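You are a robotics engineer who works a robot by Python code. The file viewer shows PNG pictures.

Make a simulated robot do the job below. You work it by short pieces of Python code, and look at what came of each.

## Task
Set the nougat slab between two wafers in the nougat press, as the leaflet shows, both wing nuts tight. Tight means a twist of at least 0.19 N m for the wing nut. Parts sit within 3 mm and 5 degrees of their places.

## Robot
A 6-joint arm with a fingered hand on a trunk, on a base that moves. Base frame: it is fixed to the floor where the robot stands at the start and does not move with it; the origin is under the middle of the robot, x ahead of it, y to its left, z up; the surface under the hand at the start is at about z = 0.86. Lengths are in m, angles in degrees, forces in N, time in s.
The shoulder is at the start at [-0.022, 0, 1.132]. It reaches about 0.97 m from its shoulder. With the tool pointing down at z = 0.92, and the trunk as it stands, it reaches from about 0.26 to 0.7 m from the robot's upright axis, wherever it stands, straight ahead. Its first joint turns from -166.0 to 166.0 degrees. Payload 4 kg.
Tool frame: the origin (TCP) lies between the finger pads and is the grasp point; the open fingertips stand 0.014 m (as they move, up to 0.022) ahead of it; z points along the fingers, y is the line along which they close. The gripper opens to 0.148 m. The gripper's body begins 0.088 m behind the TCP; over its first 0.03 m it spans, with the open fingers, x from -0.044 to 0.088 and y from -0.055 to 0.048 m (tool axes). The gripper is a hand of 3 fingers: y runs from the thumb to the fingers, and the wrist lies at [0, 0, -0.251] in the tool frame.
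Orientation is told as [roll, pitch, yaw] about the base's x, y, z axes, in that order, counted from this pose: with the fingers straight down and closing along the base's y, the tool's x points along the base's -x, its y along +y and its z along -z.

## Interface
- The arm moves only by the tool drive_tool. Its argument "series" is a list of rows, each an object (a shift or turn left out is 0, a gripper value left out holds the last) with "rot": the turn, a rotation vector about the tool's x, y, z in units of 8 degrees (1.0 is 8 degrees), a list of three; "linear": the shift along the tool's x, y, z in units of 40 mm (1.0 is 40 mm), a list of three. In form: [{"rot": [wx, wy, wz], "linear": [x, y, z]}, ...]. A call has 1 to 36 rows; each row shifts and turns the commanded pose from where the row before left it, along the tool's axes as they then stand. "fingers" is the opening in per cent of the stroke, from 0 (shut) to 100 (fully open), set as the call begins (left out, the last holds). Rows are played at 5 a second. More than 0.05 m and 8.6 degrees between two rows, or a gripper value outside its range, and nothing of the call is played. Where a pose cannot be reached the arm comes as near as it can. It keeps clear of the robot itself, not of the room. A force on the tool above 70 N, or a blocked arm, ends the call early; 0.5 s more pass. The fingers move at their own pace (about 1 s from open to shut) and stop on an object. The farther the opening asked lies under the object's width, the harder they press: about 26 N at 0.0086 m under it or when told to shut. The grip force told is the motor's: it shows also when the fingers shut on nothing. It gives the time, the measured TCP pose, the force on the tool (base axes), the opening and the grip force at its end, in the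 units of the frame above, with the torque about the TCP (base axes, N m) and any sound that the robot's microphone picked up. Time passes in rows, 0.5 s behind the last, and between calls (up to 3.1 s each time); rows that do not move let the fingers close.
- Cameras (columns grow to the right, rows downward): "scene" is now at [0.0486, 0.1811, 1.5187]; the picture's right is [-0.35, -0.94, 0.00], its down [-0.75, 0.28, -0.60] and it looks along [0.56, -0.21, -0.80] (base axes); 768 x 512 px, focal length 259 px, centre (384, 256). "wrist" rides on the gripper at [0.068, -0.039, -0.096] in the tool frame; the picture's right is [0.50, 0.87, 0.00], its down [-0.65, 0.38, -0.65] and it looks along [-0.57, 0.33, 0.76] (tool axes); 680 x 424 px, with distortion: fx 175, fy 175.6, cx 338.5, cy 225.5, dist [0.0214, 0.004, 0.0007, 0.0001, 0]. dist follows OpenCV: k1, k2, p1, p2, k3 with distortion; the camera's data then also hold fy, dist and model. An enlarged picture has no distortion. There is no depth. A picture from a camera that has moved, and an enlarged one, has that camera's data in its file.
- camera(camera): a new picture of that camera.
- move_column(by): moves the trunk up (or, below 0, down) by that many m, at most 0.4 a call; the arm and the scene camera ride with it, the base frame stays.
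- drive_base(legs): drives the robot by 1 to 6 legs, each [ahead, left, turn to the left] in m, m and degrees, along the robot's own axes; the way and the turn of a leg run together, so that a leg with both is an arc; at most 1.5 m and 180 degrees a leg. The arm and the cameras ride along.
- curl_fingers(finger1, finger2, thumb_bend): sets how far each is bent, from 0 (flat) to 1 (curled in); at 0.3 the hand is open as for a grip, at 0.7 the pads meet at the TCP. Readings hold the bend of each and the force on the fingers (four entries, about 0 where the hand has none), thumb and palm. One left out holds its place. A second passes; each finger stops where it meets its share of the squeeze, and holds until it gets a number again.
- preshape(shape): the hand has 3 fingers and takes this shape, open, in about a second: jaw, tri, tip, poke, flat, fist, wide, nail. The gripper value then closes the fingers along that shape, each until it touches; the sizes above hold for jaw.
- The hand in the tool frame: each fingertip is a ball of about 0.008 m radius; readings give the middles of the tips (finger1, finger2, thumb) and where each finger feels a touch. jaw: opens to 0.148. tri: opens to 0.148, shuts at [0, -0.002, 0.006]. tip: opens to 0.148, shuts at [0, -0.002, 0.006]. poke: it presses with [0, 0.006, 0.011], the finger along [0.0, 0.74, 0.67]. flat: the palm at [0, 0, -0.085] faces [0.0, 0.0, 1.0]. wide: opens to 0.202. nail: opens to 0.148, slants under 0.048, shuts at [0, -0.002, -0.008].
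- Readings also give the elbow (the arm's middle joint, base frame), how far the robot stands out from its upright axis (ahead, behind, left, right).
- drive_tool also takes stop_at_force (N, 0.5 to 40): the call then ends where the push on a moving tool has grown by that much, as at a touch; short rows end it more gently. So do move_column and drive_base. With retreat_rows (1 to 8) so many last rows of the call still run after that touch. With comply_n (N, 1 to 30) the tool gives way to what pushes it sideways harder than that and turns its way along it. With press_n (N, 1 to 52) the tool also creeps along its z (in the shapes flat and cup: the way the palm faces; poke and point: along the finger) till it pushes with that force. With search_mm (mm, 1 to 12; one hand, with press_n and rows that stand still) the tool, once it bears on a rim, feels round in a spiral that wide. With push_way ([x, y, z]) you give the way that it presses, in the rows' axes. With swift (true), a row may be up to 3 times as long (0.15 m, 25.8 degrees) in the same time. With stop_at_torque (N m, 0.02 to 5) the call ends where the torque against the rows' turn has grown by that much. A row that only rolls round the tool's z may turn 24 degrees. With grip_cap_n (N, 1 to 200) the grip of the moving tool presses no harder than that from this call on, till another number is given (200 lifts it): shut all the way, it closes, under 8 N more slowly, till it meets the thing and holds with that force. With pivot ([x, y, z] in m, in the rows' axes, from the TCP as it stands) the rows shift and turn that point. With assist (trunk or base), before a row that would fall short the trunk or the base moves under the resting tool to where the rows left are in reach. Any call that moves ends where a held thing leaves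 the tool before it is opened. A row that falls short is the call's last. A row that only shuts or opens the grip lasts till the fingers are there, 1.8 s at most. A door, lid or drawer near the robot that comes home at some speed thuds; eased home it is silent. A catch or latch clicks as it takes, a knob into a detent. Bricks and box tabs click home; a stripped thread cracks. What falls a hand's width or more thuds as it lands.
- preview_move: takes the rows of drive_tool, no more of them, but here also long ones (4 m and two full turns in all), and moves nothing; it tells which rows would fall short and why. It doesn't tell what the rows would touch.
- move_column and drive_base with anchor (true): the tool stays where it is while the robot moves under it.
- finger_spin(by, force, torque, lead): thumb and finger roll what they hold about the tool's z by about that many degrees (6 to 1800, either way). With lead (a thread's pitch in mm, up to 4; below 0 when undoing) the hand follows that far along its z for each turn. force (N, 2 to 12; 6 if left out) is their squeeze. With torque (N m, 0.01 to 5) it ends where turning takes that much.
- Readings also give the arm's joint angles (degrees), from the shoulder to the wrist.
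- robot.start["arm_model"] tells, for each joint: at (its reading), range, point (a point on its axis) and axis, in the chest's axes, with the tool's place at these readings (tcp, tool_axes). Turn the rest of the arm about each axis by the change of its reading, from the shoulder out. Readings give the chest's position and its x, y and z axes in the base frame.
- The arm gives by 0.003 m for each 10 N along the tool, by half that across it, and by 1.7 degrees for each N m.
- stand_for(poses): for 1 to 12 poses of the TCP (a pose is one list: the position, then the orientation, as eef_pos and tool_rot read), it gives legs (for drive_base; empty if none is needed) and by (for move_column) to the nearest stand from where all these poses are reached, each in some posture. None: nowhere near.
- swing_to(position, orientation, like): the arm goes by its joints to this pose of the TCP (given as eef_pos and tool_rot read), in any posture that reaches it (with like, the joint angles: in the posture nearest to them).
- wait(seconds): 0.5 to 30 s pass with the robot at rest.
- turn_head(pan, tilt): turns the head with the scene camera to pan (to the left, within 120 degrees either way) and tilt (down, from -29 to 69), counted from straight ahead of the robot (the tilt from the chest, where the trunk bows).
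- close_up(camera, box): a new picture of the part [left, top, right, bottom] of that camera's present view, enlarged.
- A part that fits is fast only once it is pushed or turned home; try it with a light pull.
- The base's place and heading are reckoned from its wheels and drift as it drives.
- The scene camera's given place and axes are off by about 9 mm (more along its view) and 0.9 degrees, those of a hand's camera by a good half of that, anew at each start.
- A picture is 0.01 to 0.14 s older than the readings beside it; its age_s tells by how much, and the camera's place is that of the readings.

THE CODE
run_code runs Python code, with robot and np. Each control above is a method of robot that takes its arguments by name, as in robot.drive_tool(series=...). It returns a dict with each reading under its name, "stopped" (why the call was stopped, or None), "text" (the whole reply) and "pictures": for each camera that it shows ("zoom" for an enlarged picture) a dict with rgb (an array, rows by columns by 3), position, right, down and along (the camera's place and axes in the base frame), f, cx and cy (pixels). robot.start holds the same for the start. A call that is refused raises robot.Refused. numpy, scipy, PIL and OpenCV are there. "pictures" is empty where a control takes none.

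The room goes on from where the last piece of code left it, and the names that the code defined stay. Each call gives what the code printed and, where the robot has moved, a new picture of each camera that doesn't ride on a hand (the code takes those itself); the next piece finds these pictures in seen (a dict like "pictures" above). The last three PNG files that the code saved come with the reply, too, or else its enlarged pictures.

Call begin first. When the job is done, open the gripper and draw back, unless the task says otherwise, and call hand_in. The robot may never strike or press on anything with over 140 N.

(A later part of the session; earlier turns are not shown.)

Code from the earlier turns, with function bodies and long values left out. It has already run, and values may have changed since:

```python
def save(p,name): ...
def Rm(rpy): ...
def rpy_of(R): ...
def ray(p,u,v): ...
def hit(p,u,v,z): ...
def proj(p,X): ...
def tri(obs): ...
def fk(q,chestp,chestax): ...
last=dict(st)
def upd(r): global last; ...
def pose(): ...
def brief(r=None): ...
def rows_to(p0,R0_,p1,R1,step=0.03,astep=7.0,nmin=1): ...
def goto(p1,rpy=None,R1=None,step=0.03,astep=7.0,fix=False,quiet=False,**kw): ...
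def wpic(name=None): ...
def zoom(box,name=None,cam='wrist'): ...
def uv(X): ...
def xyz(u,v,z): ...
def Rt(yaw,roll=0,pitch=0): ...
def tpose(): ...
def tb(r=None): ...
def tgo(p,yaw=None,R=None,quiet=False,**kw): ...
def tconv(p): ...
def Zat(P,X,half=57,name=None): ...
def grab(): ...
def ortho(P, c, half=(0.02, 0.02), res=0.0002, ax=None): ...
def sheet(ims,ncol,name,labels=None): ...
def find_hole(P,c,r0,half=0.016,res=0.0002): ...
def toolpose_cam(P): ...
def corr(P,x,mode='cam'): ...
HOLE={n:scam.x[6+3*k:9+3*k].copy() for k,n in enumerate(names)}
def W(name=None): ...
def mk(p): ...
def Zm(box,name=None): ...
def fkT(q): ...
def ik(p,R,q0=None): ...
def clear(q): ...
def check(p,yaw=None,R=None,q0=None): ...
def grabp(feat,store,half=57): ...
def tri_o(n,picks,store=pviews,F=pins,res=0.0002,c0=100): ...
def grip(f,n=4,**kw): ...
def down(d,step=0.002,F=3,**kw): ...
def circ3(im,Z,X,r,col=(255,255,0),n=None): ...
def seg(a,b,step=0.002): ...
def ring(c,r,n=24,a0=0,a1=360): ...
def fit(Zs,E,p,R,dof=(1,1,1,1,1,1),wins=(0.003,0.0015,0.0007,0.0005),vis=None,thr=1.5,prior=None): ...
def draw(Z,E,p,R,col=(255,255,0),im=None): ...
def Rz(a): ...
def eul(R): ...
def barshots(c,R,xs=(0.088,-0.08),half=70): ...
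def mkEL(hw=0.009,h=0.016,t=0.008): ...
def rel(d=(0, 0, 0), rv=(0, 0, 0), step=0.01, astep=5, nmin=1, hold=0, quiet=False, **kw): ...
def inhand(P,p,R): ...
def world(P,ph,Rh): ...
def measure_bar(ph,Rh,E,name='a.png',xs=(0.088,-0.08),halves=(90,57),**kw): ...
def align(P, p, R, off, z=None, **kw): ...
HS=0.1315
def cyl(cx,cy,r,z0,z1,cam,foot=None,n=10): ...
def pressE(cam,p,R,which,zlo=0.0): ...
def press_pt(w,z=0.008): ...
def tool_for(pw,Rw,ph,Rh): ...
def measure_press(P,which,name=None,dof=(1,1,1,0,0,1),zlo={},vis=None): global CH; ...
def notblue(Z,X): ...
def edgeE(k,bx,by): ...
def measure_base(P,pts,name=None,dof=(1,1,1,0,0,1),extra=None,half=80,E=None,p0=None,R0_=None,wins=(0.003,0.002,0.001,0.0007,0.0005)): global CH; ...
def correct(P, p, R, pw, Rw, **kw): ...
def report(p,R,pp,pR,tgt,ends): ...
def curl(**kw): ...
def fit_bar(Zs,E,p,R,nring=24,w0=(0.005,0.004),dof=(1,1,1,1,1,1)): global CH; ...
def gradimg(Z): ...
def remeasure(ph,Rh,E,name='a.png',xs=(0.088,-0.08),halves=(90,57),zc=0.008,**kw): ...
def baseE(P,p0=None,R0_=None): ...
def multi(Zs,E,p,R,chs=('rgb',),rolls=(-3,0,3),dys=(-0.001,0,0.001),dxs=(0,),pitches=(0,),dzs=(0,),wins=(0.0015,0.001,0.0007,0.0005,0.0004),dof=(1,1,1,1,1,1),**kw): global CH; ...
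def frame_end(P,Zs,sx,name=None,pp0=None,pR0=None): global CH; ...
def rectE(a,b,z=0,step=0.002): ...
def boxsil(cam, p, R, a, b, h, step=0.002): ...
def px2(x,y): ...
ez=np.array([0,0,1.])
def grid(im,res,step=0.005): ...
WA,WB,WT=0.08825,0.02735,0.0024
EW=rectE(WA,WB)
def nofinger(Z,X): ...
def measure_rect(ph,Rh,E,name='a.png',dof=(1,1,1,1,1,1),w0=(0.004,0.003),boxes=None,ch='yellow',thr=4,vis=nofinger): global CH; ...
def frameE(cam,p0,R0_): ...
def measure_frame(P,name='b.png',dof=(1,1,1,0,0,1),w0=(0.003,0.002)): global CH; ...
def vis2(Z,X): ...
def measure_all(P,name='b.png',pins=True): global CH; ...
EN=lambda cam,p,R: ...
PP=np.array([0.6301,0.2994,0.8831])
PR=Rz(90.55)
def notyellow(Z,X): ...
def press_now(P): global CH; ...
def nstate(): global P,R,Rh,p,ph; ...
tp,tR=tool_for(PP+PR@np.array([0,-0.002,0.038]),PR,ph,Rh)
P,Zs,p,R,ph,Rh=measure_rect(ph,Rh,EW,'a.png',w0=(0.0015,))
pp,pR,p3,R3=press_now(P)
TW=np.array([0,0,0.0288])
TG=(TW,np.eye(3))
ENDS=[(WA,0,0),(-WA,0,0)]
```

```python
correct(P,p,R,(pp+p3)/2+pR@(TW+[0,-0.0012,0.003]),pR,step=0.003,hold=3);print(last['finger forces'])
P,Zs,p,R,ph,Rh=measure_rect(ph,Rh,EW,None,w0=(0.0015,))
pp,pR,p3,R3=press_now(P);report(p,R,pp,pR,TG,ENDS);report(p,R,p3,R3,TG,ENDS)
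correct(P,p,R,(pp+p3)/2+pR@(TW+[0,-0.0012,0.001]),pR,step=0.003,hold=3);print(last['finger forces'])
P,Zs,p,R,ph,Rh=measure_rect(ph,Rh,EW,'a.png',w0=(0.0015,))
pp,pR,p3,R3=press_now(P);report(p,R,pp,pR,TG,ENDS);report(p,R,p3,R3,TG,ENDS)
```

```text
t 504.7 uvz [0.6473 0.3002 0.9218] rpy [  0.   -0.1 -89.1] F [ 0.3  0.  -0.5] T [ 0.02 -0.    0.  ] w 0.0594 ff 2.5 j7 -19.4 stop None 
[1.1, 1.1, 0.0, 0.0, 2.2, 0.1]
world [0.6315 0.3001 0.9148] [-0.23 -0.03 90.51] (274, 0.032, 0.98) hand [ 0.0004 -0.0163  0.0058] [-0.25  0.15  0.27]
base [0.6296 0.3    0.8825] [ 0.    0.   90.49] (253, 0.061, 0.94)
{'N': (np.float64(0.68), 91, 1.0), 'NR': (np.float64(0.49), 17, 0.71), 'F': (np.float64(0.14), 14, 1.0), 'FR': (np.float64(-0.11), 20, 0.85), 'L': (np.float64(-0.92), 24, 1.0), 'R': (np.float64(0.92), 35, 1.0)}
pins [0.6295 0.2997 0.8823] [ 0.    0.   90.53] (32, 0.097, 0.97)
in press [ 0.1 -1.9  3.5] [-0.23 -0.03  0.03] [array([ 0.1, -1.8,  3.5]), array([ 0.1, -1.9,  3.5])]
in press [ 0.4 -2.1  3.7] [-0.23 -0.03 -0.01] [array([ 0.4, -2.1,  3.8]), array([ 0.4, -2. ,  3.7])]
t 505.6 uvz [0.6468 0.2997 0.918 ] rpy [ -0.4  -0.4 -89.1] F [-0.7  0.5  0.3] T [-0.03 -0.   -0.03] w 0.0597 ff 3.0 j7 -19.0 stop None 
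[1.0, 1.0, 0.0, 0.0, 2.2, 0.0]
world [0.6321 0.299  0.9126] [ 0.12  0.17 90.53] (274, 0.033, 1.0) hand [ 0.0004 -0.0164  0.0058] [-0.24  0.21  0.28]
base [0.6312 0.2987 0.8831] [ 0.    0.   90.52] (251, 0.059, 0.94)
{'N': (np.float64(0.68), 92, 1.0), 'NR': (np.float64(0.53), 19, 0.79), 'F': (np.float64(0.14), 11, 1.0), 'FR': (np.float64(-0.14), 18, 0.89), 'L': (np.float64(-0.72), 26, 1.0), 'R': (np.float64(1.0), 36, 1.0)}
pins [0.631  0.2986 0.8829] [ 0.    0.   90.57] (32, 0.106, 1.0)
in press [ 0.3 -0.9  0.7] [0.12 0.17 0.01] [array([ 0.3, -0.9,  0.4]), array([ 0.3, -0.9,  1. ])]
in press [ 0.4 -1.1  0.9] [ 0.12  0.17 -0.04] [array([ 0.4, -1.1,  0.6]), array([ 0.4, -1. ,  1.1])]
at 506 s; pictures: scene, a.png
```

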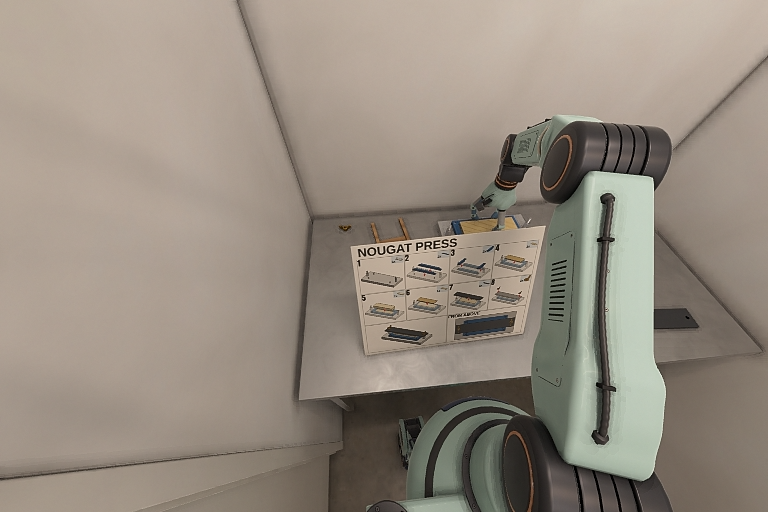

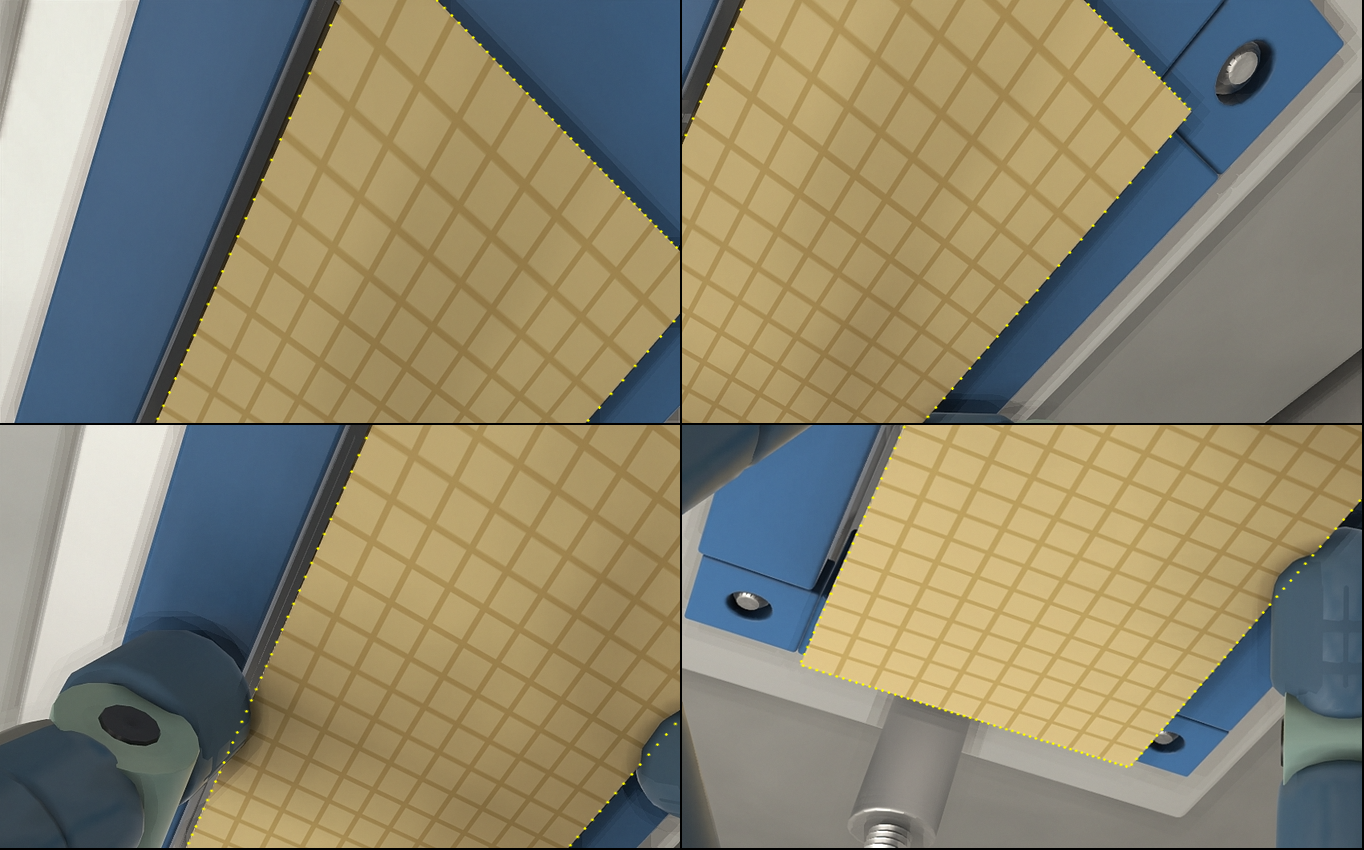

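```python
curl(finger1=0.52,finger2=0.52,thumb_bend=0.45);curl(finger1=0.52,finger2=0.52,thumb_bend=0.45)
r=rel((0,0,0.02),step=0.004,hold=1)
if r['stopped']: r=rel((0,0,0.015),step=0.004,hold=1)
P=W();pp,pR,p3,R3=press_now(P);ph,Rh=inhand(P,pp+pR@TW,pR)
P,Zs,p,R,ph,Rh=measure_rect(ph,Rh,EW,'a.png',w0=(0.002,))
report(p,R,pp,pR,TG,ENDS);report(p,R,p3,R3,TG,ENDS)
```

```text
0.0668 0.1 [0.53, 0.53, 0.45] [0.0, 0.0, 0.0, 0.0, 0.1, 0.0] [[0.0339, 0.0203, 0.0075], [-0.0353, 0.0205, 0.0055], [-0.0002, -0.0551, 0.0055]] None
0.0686 0.0 [0.52, 0.52, 0.45] [0.1, 0.0, 0.1, 0.0, 0.0, 0.0] [[0.0354, 0.0215, 0.0066], [-0.0353, 0.0205, 0.0055], [-0.0002, -0.0551, 0.0055]] None
t 509.3 uvz [0.6469 0.3022 0.9385] rpy [ -0.4  -0.4 -89.1] F [0.1 0.6 0.3] T [-0.04 -0.02 -0.01] w 0.0686 ff 0.1 j7 -19.0 stop None 
base [0.6304 0.3001 0.8835] [ 0.    0.   90.54] (293, 0.076, 0.94)
{'N': (np.float64(0.69), 101, 1.0), 'NR': (np.float64(0.47), 19, 0.74), 'F': (np.float64(0.15), 19, 1.0), 'FR': (np.float64(-0.06), 17, 0.65), 'L': (np.float64(-1.07), 30, 1.0), 'R': (np.float64(0.95), 174, 0.99)}
pins [0.6302 0.2997 0.8832] [ 0.    0.   90.62] (31, 0.103, 0.97)
world [0.6307 0.3001 0.912 ] [-0.12 -0.17 90.54] (347, 0.019, 1.0) hand [-0.0006 -0.0162  0.0264] [-0.5   0.53  0.3 ]
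in press [-0.1 -0.3 -0.2] [-0.12 -0.17 -0.  ] [array([-0.1, -0.3,  0. ]), array([-0.1, -0.3, -0.5])]
in press [ 0.4 -0.5  0. ] [-0.12 -0.17 -0.08] [array([ 0.4, -0.6,  0.3]), array([ 0.4, -0.3, -0.2])]
at 509 s; pictures: scene, a.png
```

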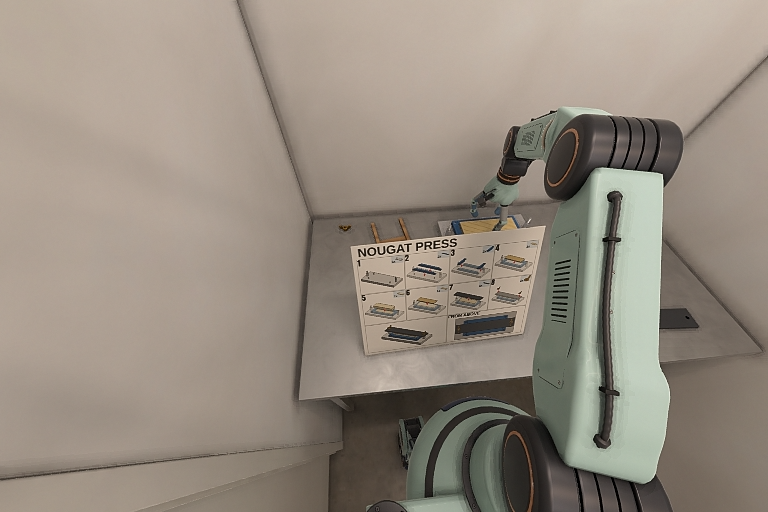

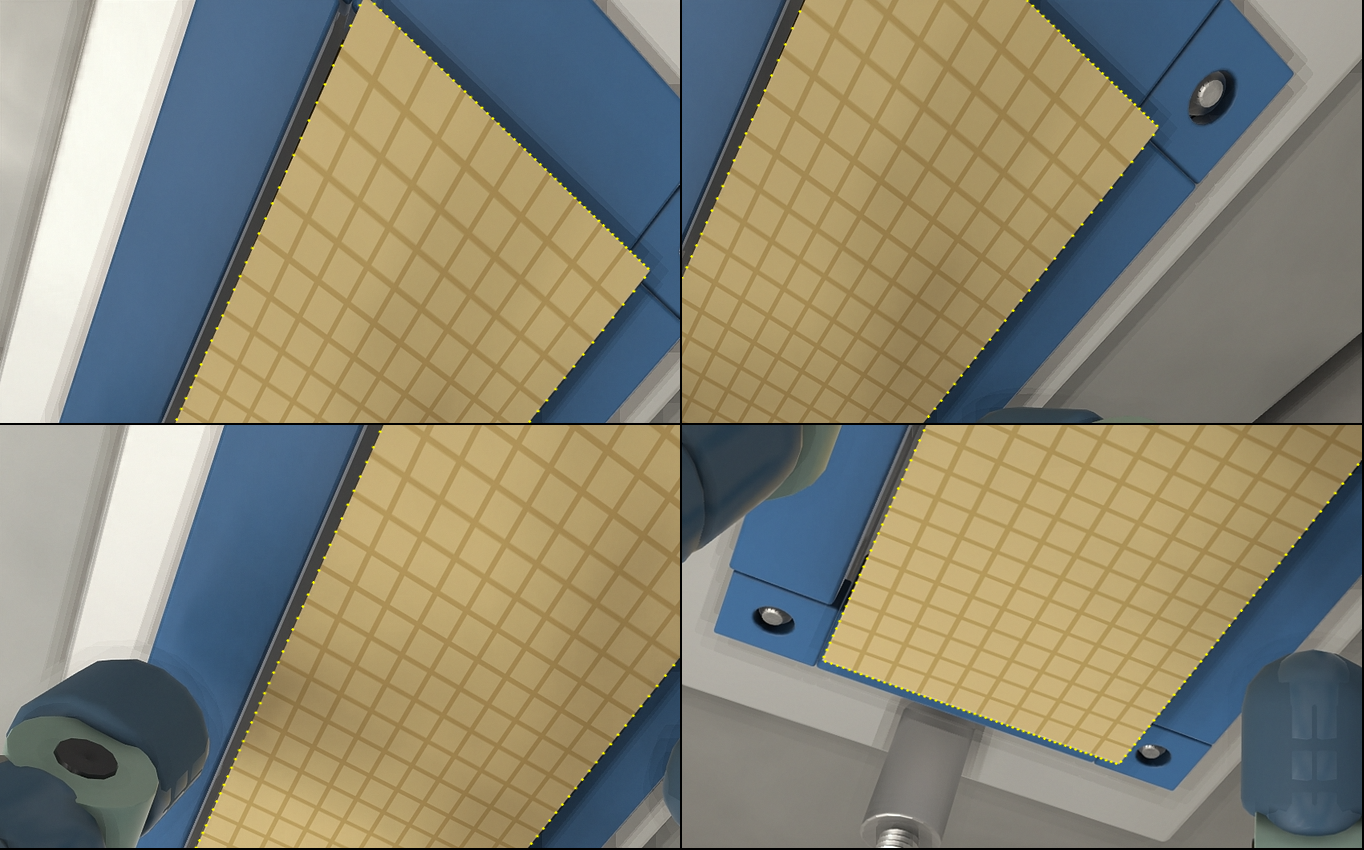

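```python
tgo([0.64,0.30,0.99],yaw=-90,step=0.015)
tgo([0.52,0.05,0.98],yaw=-94)
pc=(HOLE['Pa']+HOLE['Pb'])/2;d=HOLE['Pa']-HOLE['Pb'];pang=np.degrees(np.arctan2(d[1],d[0]));print(pc,pang)
check([0.315,-0.02,0.876],pang-180)
grip(55,5,grip_cap_n=15)
tgo([0.36,-0.01,0.93],yaw=pang-180);upd(robot.wait(seconds=0.5))
P=W('a.png')
Za=Zat(P,HOLE['Pa'],90);Zb=Zat(P,HOLE['Pb'],57);Zc=Zat(P,pc+[0.02,0.05,0],70)
sheet([Za['rgb'],Zb['rgb'],Zc['rgb']],2,'b.png')
```

```text
t 510.6 uvz [0.6395 0.2982 0.9901] rpy [ -0.2   0.1 -90.2] F [-0.7  1.1 -0.5] T [-0.   -0.02 -0.02] w 0.0685 ff 0.2 j7 -18.8 stop None 
t 513.0 uvz [0.5208 0.0496 0.9808] rpy [ -0.1   0.3 -93.7] F [-0.2  0.  -0.1] T [ 0.    0.   -0.02] w 0.0686 ff 0.0 j7 -41.0 stop None 
[ 0.2997 -0.0219  0.8706] 85.27646616452164
[0.315, -0.02, 0.876] -94.72353383547836 q [ 61.  51.  -0.  85.   6.  42. -61.] err 0.0 {'upper': 0.243, 'fore': 0.236, 'wrist': 0.268, 'cam': 0.222, 'fing': 0.256}
t 515.8 uvz [ 0.357  -0.0102  0.93  ] rpy [  0.2  -0.4 -94.6] F [-1.1  0.9  0.4] T [-0.01 -0.02  0.02] w 0.0811 ff 0.0 j7 -56.5 stop None
at 516 s; pictures: scene, a.png, b.png
```

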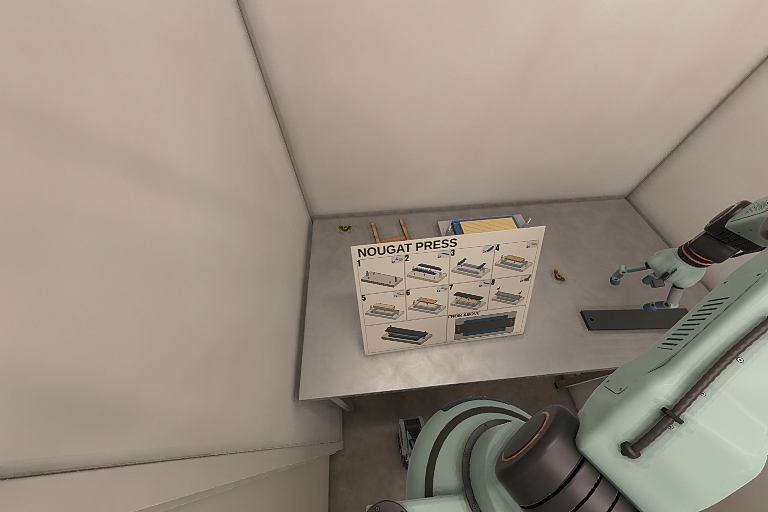

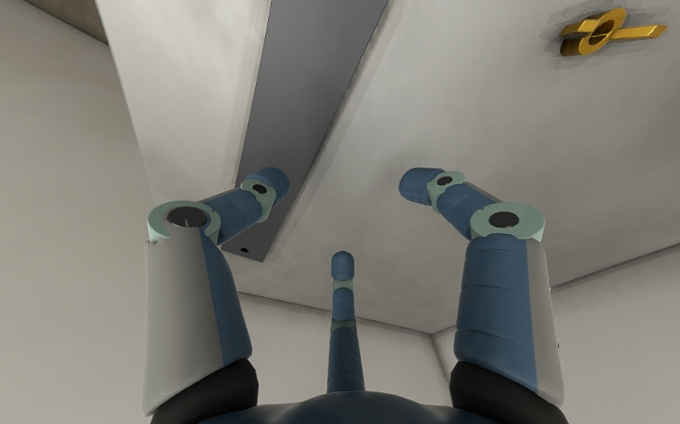

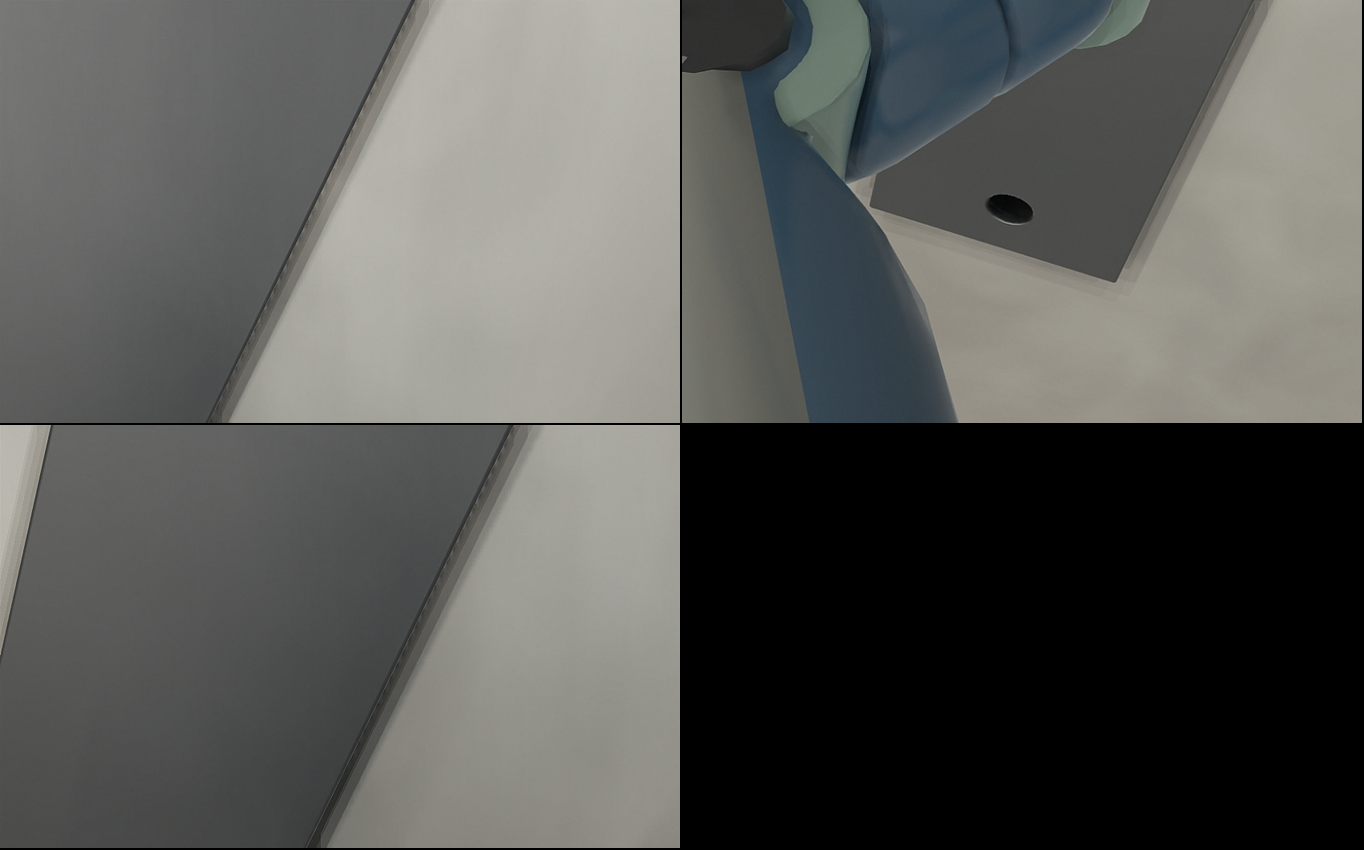

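```python
tgo([0.335,0.065,0.94],yaw=pang-180);upd(robot.wait(seconds=0.5))
P=W('a.png');Za=Zat(P,HOLE['Pa'],100);Zb=Zat(P,HOLE['Pb'],57);Zc=Zat(P,pc+[0.0,0.05,0],90)
Pv1=(P,[Za,Zb,Zc])
Ca,ra,*_=find_hole(Za,HOLE['Pa'],0.005);Cb,rb,*_=find_hole(Zb,HOLE['Pb'],0.005);print(Ca,ra,Cb,rb,np.linalg.norm(Ca-Cb))
d=Ca-Cb;pang=np.degrees(np.arctan2(d[1],d[0]));pc=(Ca+Cb)/2;RPl=Rz(pang);ex,ey=RPl[:,0],RPl[:,1]
ims=[grid(ortho(Za,Ca,(0.035,0.025),0.0001,(ey,-ex))[0],0.0001)]
tgo([0.42,0.06,0.90],yaw=-160);upd(robot.wait(seconds=0.5))
P=W();Zs_=Zat(P,pc+ex*0.12-ey*0.027,57,'c.png')
ims.append(grid(ortho(Zs_,pc+ex*0.125-ey*0.027,(0.035,0.02),0.0001,(ex,-ez))[0],0.0001))
sheet(ims,2,'b.png')
```

```text
t 517.4 uvz [0.3357 0.0667 0.9395] rpy [  0.2  -0.  -94.5] F [-0.  -1.1 -0.3] T [ 0.03  0.   -0.03] w 0.0811 ff 0.0 j7 -55.4 stop None 
[0.3074 0.1085 0.8709] 0.004972010904820908 [ 0.2856 -0.1522  0.8704] 0.004724920752673907 0.26166280297584166
t 520.3 uvz [0.4231 0.0587 0.8991] rpy [  -0.4   -0.1 -160.4] F [ 0.3 -0.3 -0.1] T [-0.01 -0.03  0.01] w 0.0811 ff 0.0 j7 18.2 stop None
at 521 s; pictures: scene, a.png, c.png, b.png
```

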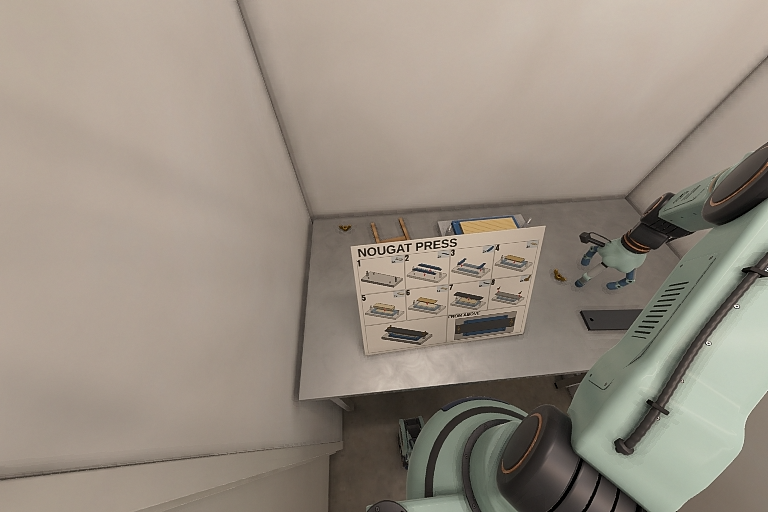

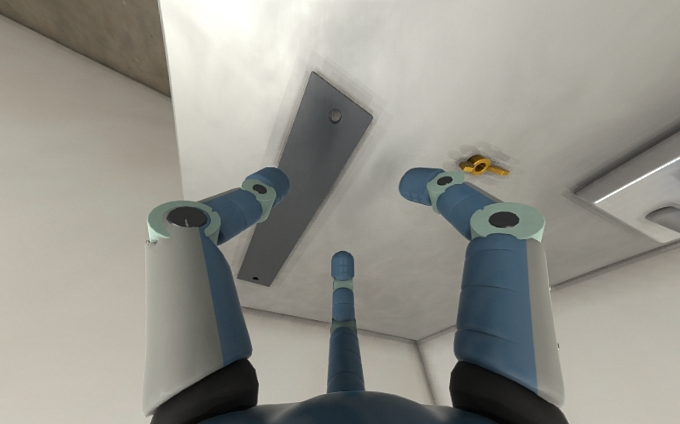

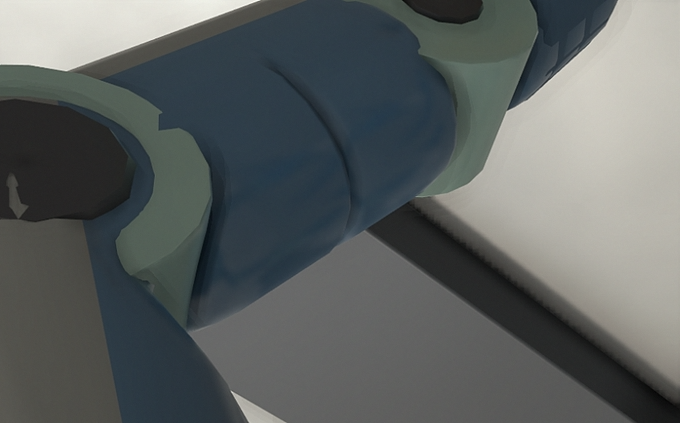

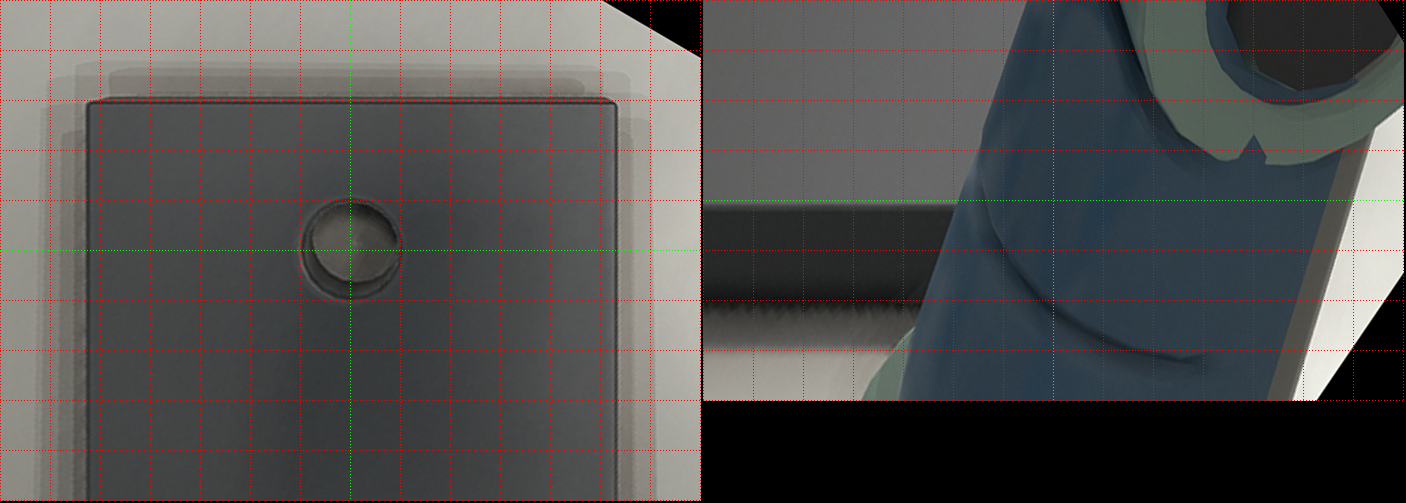

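```python
P,Zs=Pv1;CH='rgb'
EH=np.vstack([ring((HS,0,0),0.0049),ring((-HS,0,0),0.0049)])
p,R,q=fit(Zs,EH,pc-[0,0,0.0007],RPl,dof=(1,1,1,0,0,1),wins=(0.001,0.0006,0.0004));print(p,eul(R),q)
for k,E_,dof in [('N',seg((-0.14,0.0267,0),(0.14,0.0267,0)),(1,0,0,0,0,0)),('F',seg((-0.14,-0.0267,0),(0.14,-0.0267,0)),(1,0,0,0,0,0)),('L',seg((0.1465,-0.025,0),(0.1465,0.025,0),0.001),(0,1,0,0,0,0)),('R',seg((-0.1465,-0.025,0),(-0.1465,0.025,0),0.001),(0,1,0,0,0,0))]:
    p2,_,q=fit(Zs,E_,p,R,dof=dof,wins=(0.001,0.0005),vis=notblue,thr=6);print(k,(R.T@(p2-p)*1000).round(2),q)
pc,RPl=p,R
```

```text
[ 0.2964 -0.0228  0.8695] [ 0.   0.  85.2] (48, 0.104, 0.94)
N [-0.01  0.11  0.  ] (120, 0.118, 0.97)
F [ 0.   -0.03  0.  ] (166, 0.048, 0.99)
L [0.64 0.05 0.  ] (50, 0.025, 1.0)
R [0.11 0.01 0.  ] (50, 0.036, 1.0)
at 521 s; pictures: none, as the robot has not moved
```

```python
PA_,PB_,PT_=0.1465,0.0267,0.010
def EPl(cam,p,R): return np.vstack([boxsil(cam,p,R,PA_,PB_,PT_),ring((-HS,0,0),0.0049)])
PBOX=[((0.085,0.02,0),100),((0.085,-0.02,0),100),((0.02,0.02,0),80),((-0.115,0,0),57)]
PK=dict(boxes=PBOX,ch='rgb',vis=notblue,thr=5)
yaw=85.2-180;tp=pc+Rt(yaw)@np.array([0,0.0135,0])
rel((0,0,0.03))
tgo([tp[0],tp[1],0.925],yaw=yaw)
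grip(55,3,grip_cap_n=15);curl(thumb_bend=0.465)
tgo([tp[0],tp[1],0.895],yaw=yaw,step=0.008);upd(robot.wait(seconds=0.5))
P=W();ph,Rh=inhand(P,pc,RPl)
P,Zs,p,R,ph,Rh=measure_rect(ph,Rh,EPl,'a.png',w0=(0.003,),dof=(1,1,1,0,0,1),**PK)
align(P,p,R,(0,-0.0135),z=P['cp'][2]-0.008,step=0.004)
r=rel((0,0,-0.014),step=0.001,stop_at_force=2.5);print(r['finger forces'],r['fingertips'],r.get('touch'))
P=W();ph,Rh=inhand(P,p,R)
P,Zs,p,R,ph,Rh=measure_rect(ph,Rh,EPl,'b.png',w0=(0.003,),dof=(1,1,1,0,0,1),**PK)
```

```text
t 522.0 uvz [0.4213 0.0582 0.9302] rpy [  -0.3    0.  -160.3] F [-0.4 -0.5  0.2] T [-0.01  0.    0.02] w 0.0811 ff 0.1 j7 18.1 stop None 
t 524.5 uvz [ 0.3105 -0.0236  0.9255] rpy [  0.   -0.2 -94.8] F [-0.6  0.4  0.1] T [-0.02 -0.02  0.01] w 0.0811 ff 0.1 j7 -61.3 stop None 
0.0714 0.1 [0.48, 0.48, 0.46] [0.1, 0.0, 0.1, 0.1, 0.1, 0.1] [[0.0418, 0.0238, 0.0057], [-0.0416, 0.0245, 0.0059], [-0.0004, -0.0522, 0.0046]] None
t 527.3 uvz [ 0.3089 -0.0221  0.894 ] rpy [  0.   -0.2 -94.9] F [-1.1 -0.4  0.2] T [0.   0.01 0.03] w 0.0717 ff 0.1 j7 -61.3 stop None 
world [ 0.298  -0.0239  0.8697] [ 0.    0.   85.31] (314, 0.047, 1.0) hand [-0.0004 -0.0131  0.0246] [-0.02  0.22 -0.19]
t 528.7 uvz [ 0.3107 -0.0237  0.8863] rpy [  0.    0.5 -94.4] F [ 0.5 -1.1  0.2] T [-0.01  0.02 -0.02] w 0.0717 ff 0.0 j7 -62.2 stop None 
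t 532.0 uvz [ 0.3105 -0.0246  0.8755] rpy [  0.    0.3 -94.3] F [-0.5  0.4  1.2] T [-0.04 -0.02  0.02] w 0.0717 ff 0.7 j7 -62.3 stop stopped in row 14: the force on the tool changed by as much as was asked; the commanded pose now lies on the row's line, as far along as the tool got 
[0.0, 0.7, 0.1, 0.0, 0.0, 0.0] [[0.0418, 0.0238, 0.0057], [-0.0416, 0.0245, 0.0059], [-0.0004, -0.0522, 0.0046]] [None, [-0.0432, 0.0235, 0.0153], None]
world [ 0.2975 -0.023   0.8695] [-0.    0.   85.25] (281, 0.034, 0.93) hand [ 0.0007 -0.0128  0.0058] [ 0.09 -0.27  0.31]
at 532 s; pictures: scene, a.png, b.png
```

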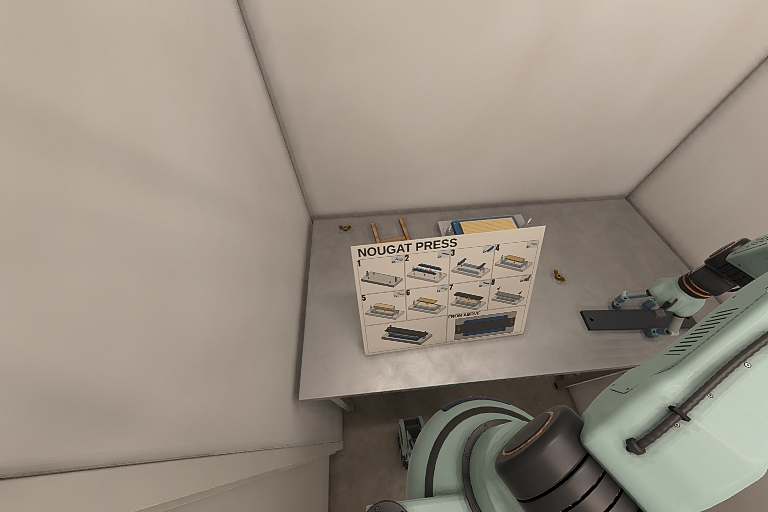

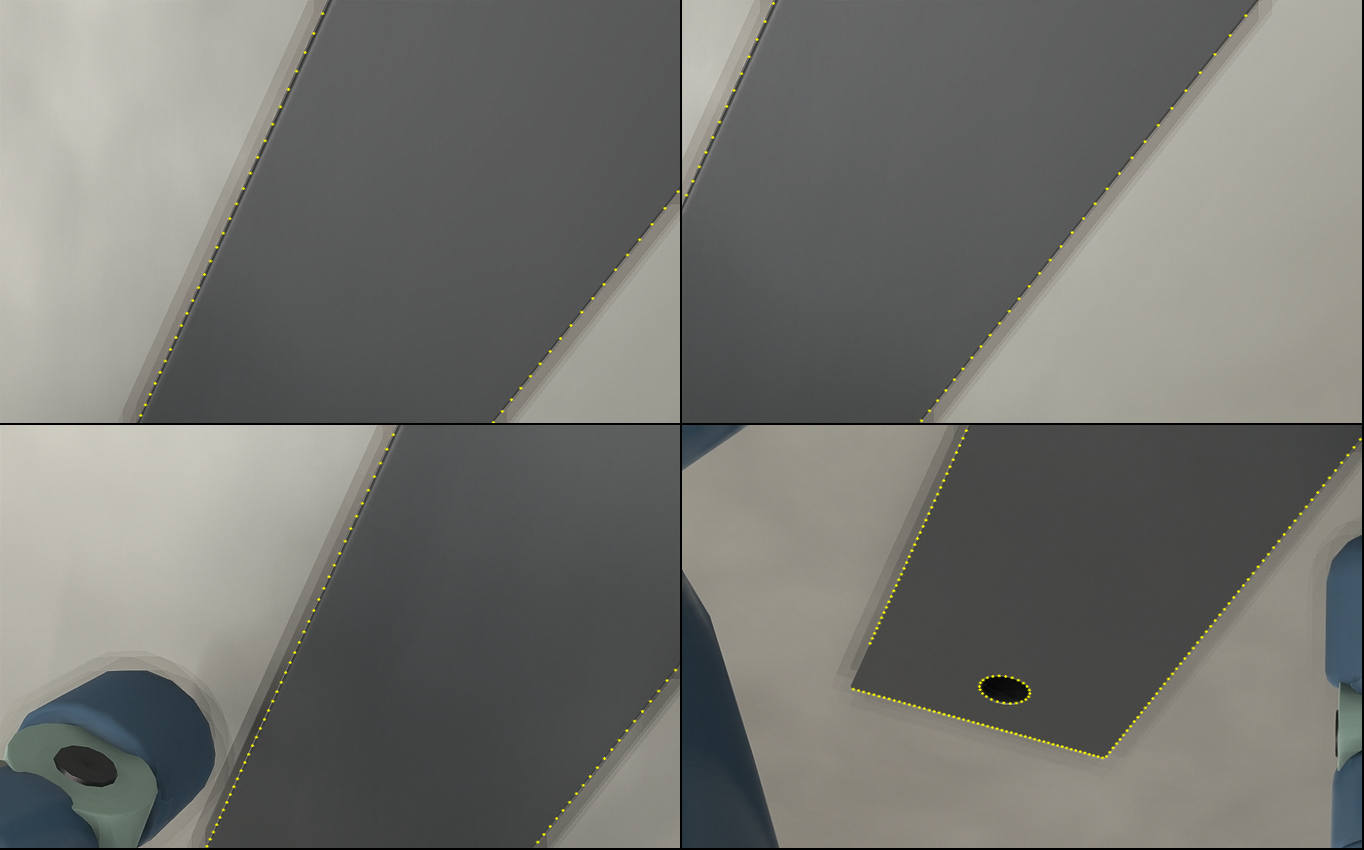

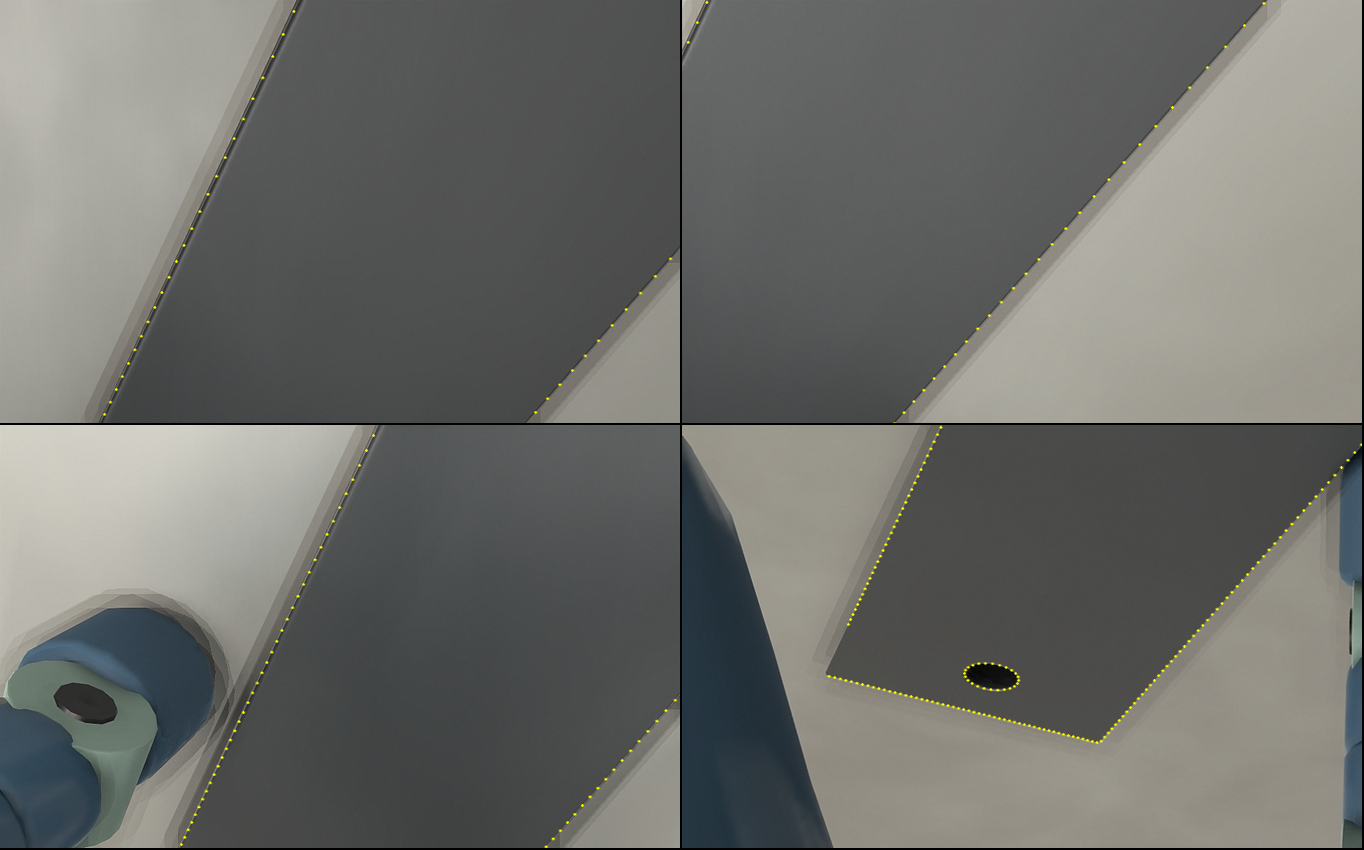

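```python
import inspect
print(PK)
P=W('w.png')
print(tpose())
print(last['text'])
```

```text
{'boxes': [((0.085, 0.02, 0), 100), ((0.085, -0.02, 0), 100), ((0.02, 0.02, 0), 80), ((-0.115, 0, 0), 57)], 'ch': 'rgb', 'vis': <function notblue at 0x7f2156ec18a0>, 'thr': 5}
(array([ 0.3105, -0.0246,  0.8755]), array([[ 0.075 ,  0.9972,  0.0004],
       [ 0.9972, -0.075 ,  0.0052],
       [ 0.0052,  0.    , -1.    ]]))
time_s: 532.0
eef_pos: [0.2683, -0.1582, 0.8755]
tool_rot: [0.0, 0.3, -120.3]
ft_force: [-0.3, 0.6, 1.2]
torque: [-0.05, 0.0, 0.02]
width: 0.0717
finger_force: 0.7
shape: fingers
bend: [0.48, 0.48, 0.46]
finger forces: [0.0, 0.7, 0.1, 0.0, 0.0, 0.0]
fingertips: [[0.0418, 0.0238, 0.0057], [-0.0416, 0.0245, 0.0059], [-0.0004, -0.0522, 0.0046]]
touch: [-, [-0.0432, 0.0235, 0.0153], -]
joint angles: [61.7, 52.0, 0.0, 83.6, 5.8, 42.8, -62.3]
elbow: [0.2744, 0.1051, 1.3553]
joints allow a turn about the tool's z of: [230.0, -110.0]
trunk travel left (down, up): [-0.313, 0.003]
robot x, y, heading: [0.2572, 0.4234, -26.7]
stands out: [0.322, 0.26, 0.341, 0.59]
chest position: [0.2271, 0.4401, 1.168]
chest axes: [[0.8899, -0.45, -0.0743], [0.4513, 0.8924, -0.0001], [0.0664, -0.0335, 0.9972]]
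head pan, tilt: [-5.1, 55.1]
stopped in row 14: the force on the tool changed by as much as was asked; the commanded pose now lies on the row's line, as far along as the tool got
at 532 s; pictures: w.png
```

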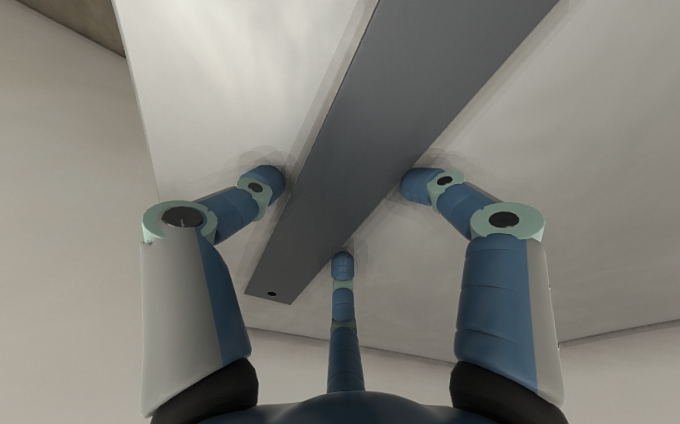

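```python
P,Zs,p,R,ph,Rh=measure_rect(ph,Rh,EPl,None,w0=(0.003,),**PK)
r=align(P,p,R,(0,-0.0097),step=0.002,hold=1)
print(r['finger forces'],r['touch'])
r=rel((0,0,-0.0006),step=0.001,hold=2)
print(r['finger forces'],r['touch'],r['fingertips'])
for b in (0.49,0.505,0.52):
    r=curl(thumb_bend=b);print(r['ft_force'])
P=W('w.png')
```

```text
world [ 0.2974 -0.0237  0.8696] [-0.16 -0.12 85.3 ] (280, 0.034, 0.99) hand [ 0.     -0.0129  0.0058] [-0.07 -0.15  0.26]
t 533.0 uvz [ 0.307  -0.0242  0.8748] rpy [  0.    0.  -94.9] F [0.1 0.4 0. ] T [ 0.   -0.01 -0.01] w 0.0717 ff 0.4 j7 -61.9 stop None 
Traceback (most recent call last):
  File "code122", line 3, in <module>
    print(r['finger forces'],r['touch'])
                             ~^^^^^^^^^
KeyError: 'touch'
at 533 s; pictures: scene, 1207_zoom.png, 1208_zoom.png, 1209_zoom.png
```

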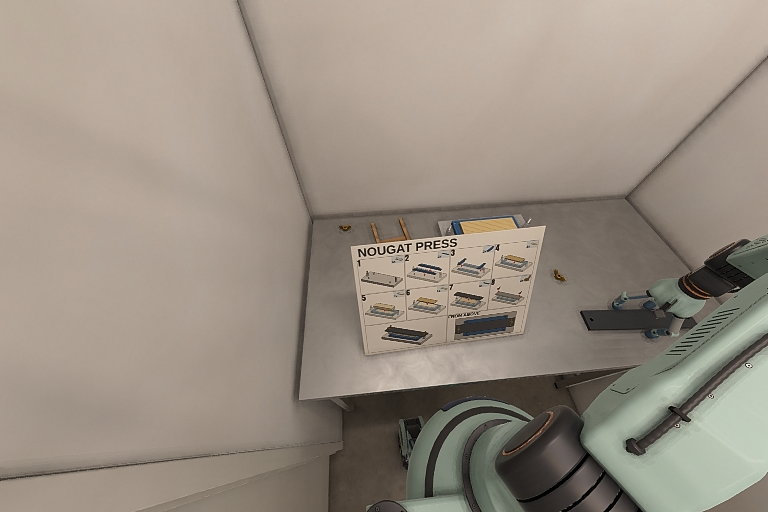

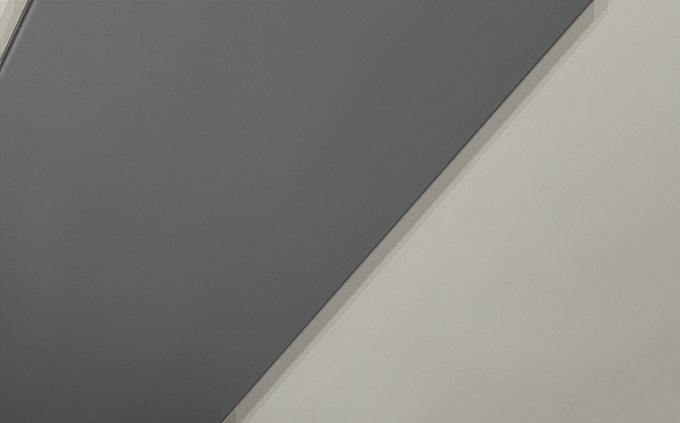

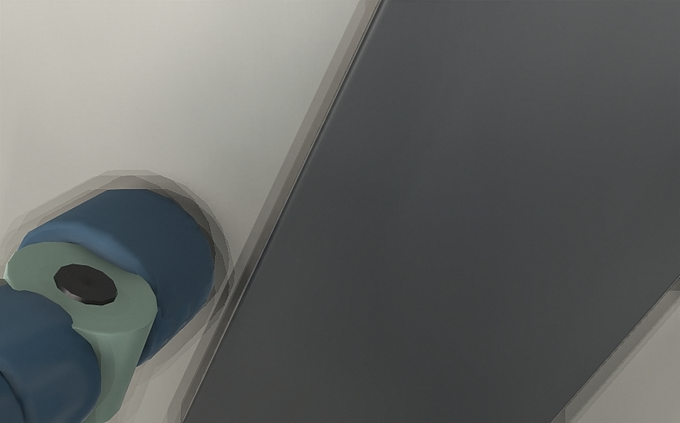

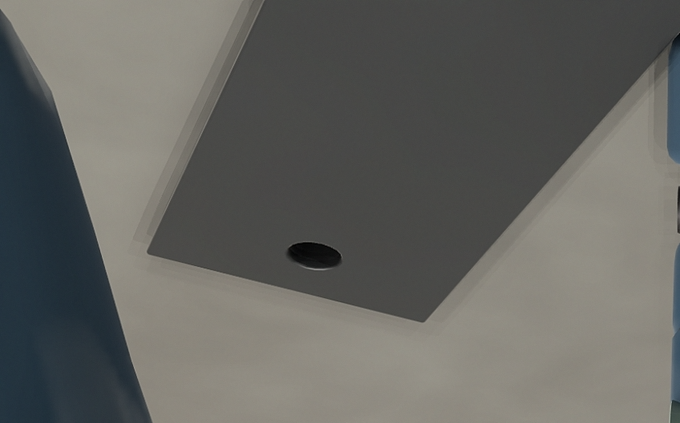

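```python
def fs(r=None):
    r=r or last;print('F',r['ft_force'],'fing',r.get('finger forces'),r.get('touch'),r['fingertips'])
r=rel((0,0,-0.0008),step=0.001,hold=2);fs()
r=rel((0,0,-0.0004),step=0.001,hold=2);fs()
for b in (0.49,0.505,0.52):
    r=curl(thumb_bend=b);print(r['ft_force'])
P=W('w.png')
```

```text
t 533.7 uvz [ 0.3069 -0.0243  0.8746] rpy [  0.    0.1 -94.9] F [0.9 0.5 0.1] T [0.   0.   0.01] w 0.0717 ff 0.1 j7 -61.9 stop None 
F [1.0, 0.1, 0.1] fing [0.1, 0.2, 0.0, 0.0, 0.1, 0.1] None [[0.0418, 0.0238, 0.0057], [-0.0416, 0.0245, 0.0059], [-0.0004, -0.0522, 0.0046]]
t 534.4 uvz [ 0.3077 -0.0243  0.8741] rpy [  0.1   0.1 -94.9] F [ 0.5 -1.   2.2] T [-0.   -0.04 -0.01] w 0.0721 ff 0.8 j7 -61.9 stop None 
F [0.0, -1.1, 2.2] fing [0.9, 0.9, 0.0, 0.0, 0.0, 0.0] [[0.0429, 0.0232, 0.015], [-0.0429, 0.0231, 0.0136], None] [[0.0418, 0.0238, 0.0057], [-0.0416, 0.0245, 0.0059], [-0.0004, -0.0522, 0.0046]]
0.0676 1.2 [0.48, 0.48, 0.48] [1.0, 0.9, 0.0, 0.0, 0.0, 0.1] [[0.0418, 0.0238, 0.0057], [-0.0416, 0.0245, 0.0059], [-0.0001, -0.0466, 0.0055]] [[0.0431, 0.0226, 0.0146], [-0.0427, 0.023, 0.0142], None]
[0.7, -1.0, 1.7]
0.0662 0.9 [0.48, 0.48, 0.49] [1.0, 1.0, 0.0, 0.0, 0.2, 0.0] [[0.0418, 0.0238, 0.0057], [-0.0416, 0.0245, 0.0059], [0.0, -0.0447, 0.0068]] [[0.0439, 0.023, 0.0149], [-0.0425, 0.0229, 0.0133], None]
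[-0.4, -1.0, 1.3]
0.0645 1.7 [0.48, 0.48, 0.51] [1.9, 1.8, 0.0, 0.1, 0.6, 0.0] [[0.0417, 0.0251, 0.0057], [-0.0417, 0.0245, 0.0057], [0.0003, -0.0431, 0.0049]] [[0.0446, 0.0209, 0.0114], [-0.0438, 0.0218, 0.0112], [0.0005, -0.0357, 0.0056]]
[0.4, -0.6, 1.3]
at 537 s; pictures: scene, w.png
```

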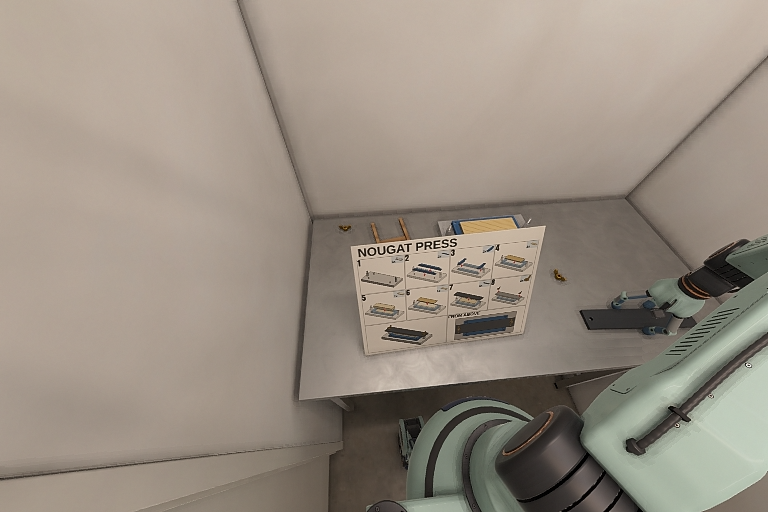

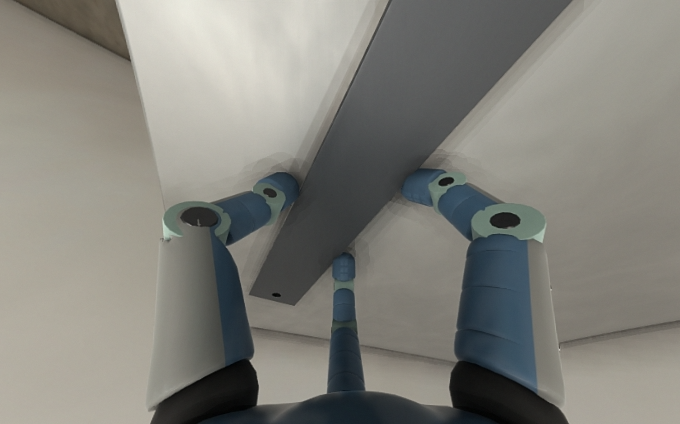

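```python
for b in (0.535,0.55,0.565,0.58):
    r=curl(thumb_bend=b);print(r['ft_force'])
    if r['finger forces'][4]>9: break
P,Zs,p,R,ph,Rh=measure_rect(ph+[0,0.003,-0.001],Rh,EPl,None,w0=(0.003,),**PK)
P=W('w.png')
```

```text
0.0632 5.0 [0.48, 0.47, 0.54] [2.4, 2.6, 0.0, 0.0, 5.5, 0.0] [[0.0425, 0.0275, 0.0067], [-0.0418, 0.0265, 0.0069], [0.0002, -0.0397, 0.0066]] [[0.0431, 0.0208, 0.008], [-0.0426, 0.0206, 0.0073], [-0.0002, -0.034, 0.0067]]
[-1.3, 0.8, 2.4]
0.0625 11.3 [0.47, 0.46, 0.55] [5.6, 5.7, 0.1, 0.0, 10.7, 0.0] [[0.0424, 0.0303, 0.0063], [-0.042, 0.0299, 0.0059], [-0.0008, -0.0359, 0.0064]] [[0.0436, 0.0242, 0.0066], [-0.0429, 0.0243, 0.0068], [0.0, -0.0303, 0.0061]]
[-1.4, 1.9, 0.3]
world [ 0.3025 -0.0098  0.8739] [ 0.43  0.8  84.62] (199, 0.035, 0.93) hand [ 0.0144 -0.0066  0.0005] [ 0.64 -0.71  0.41]
at 540 s; pictures: scene, w.png
```

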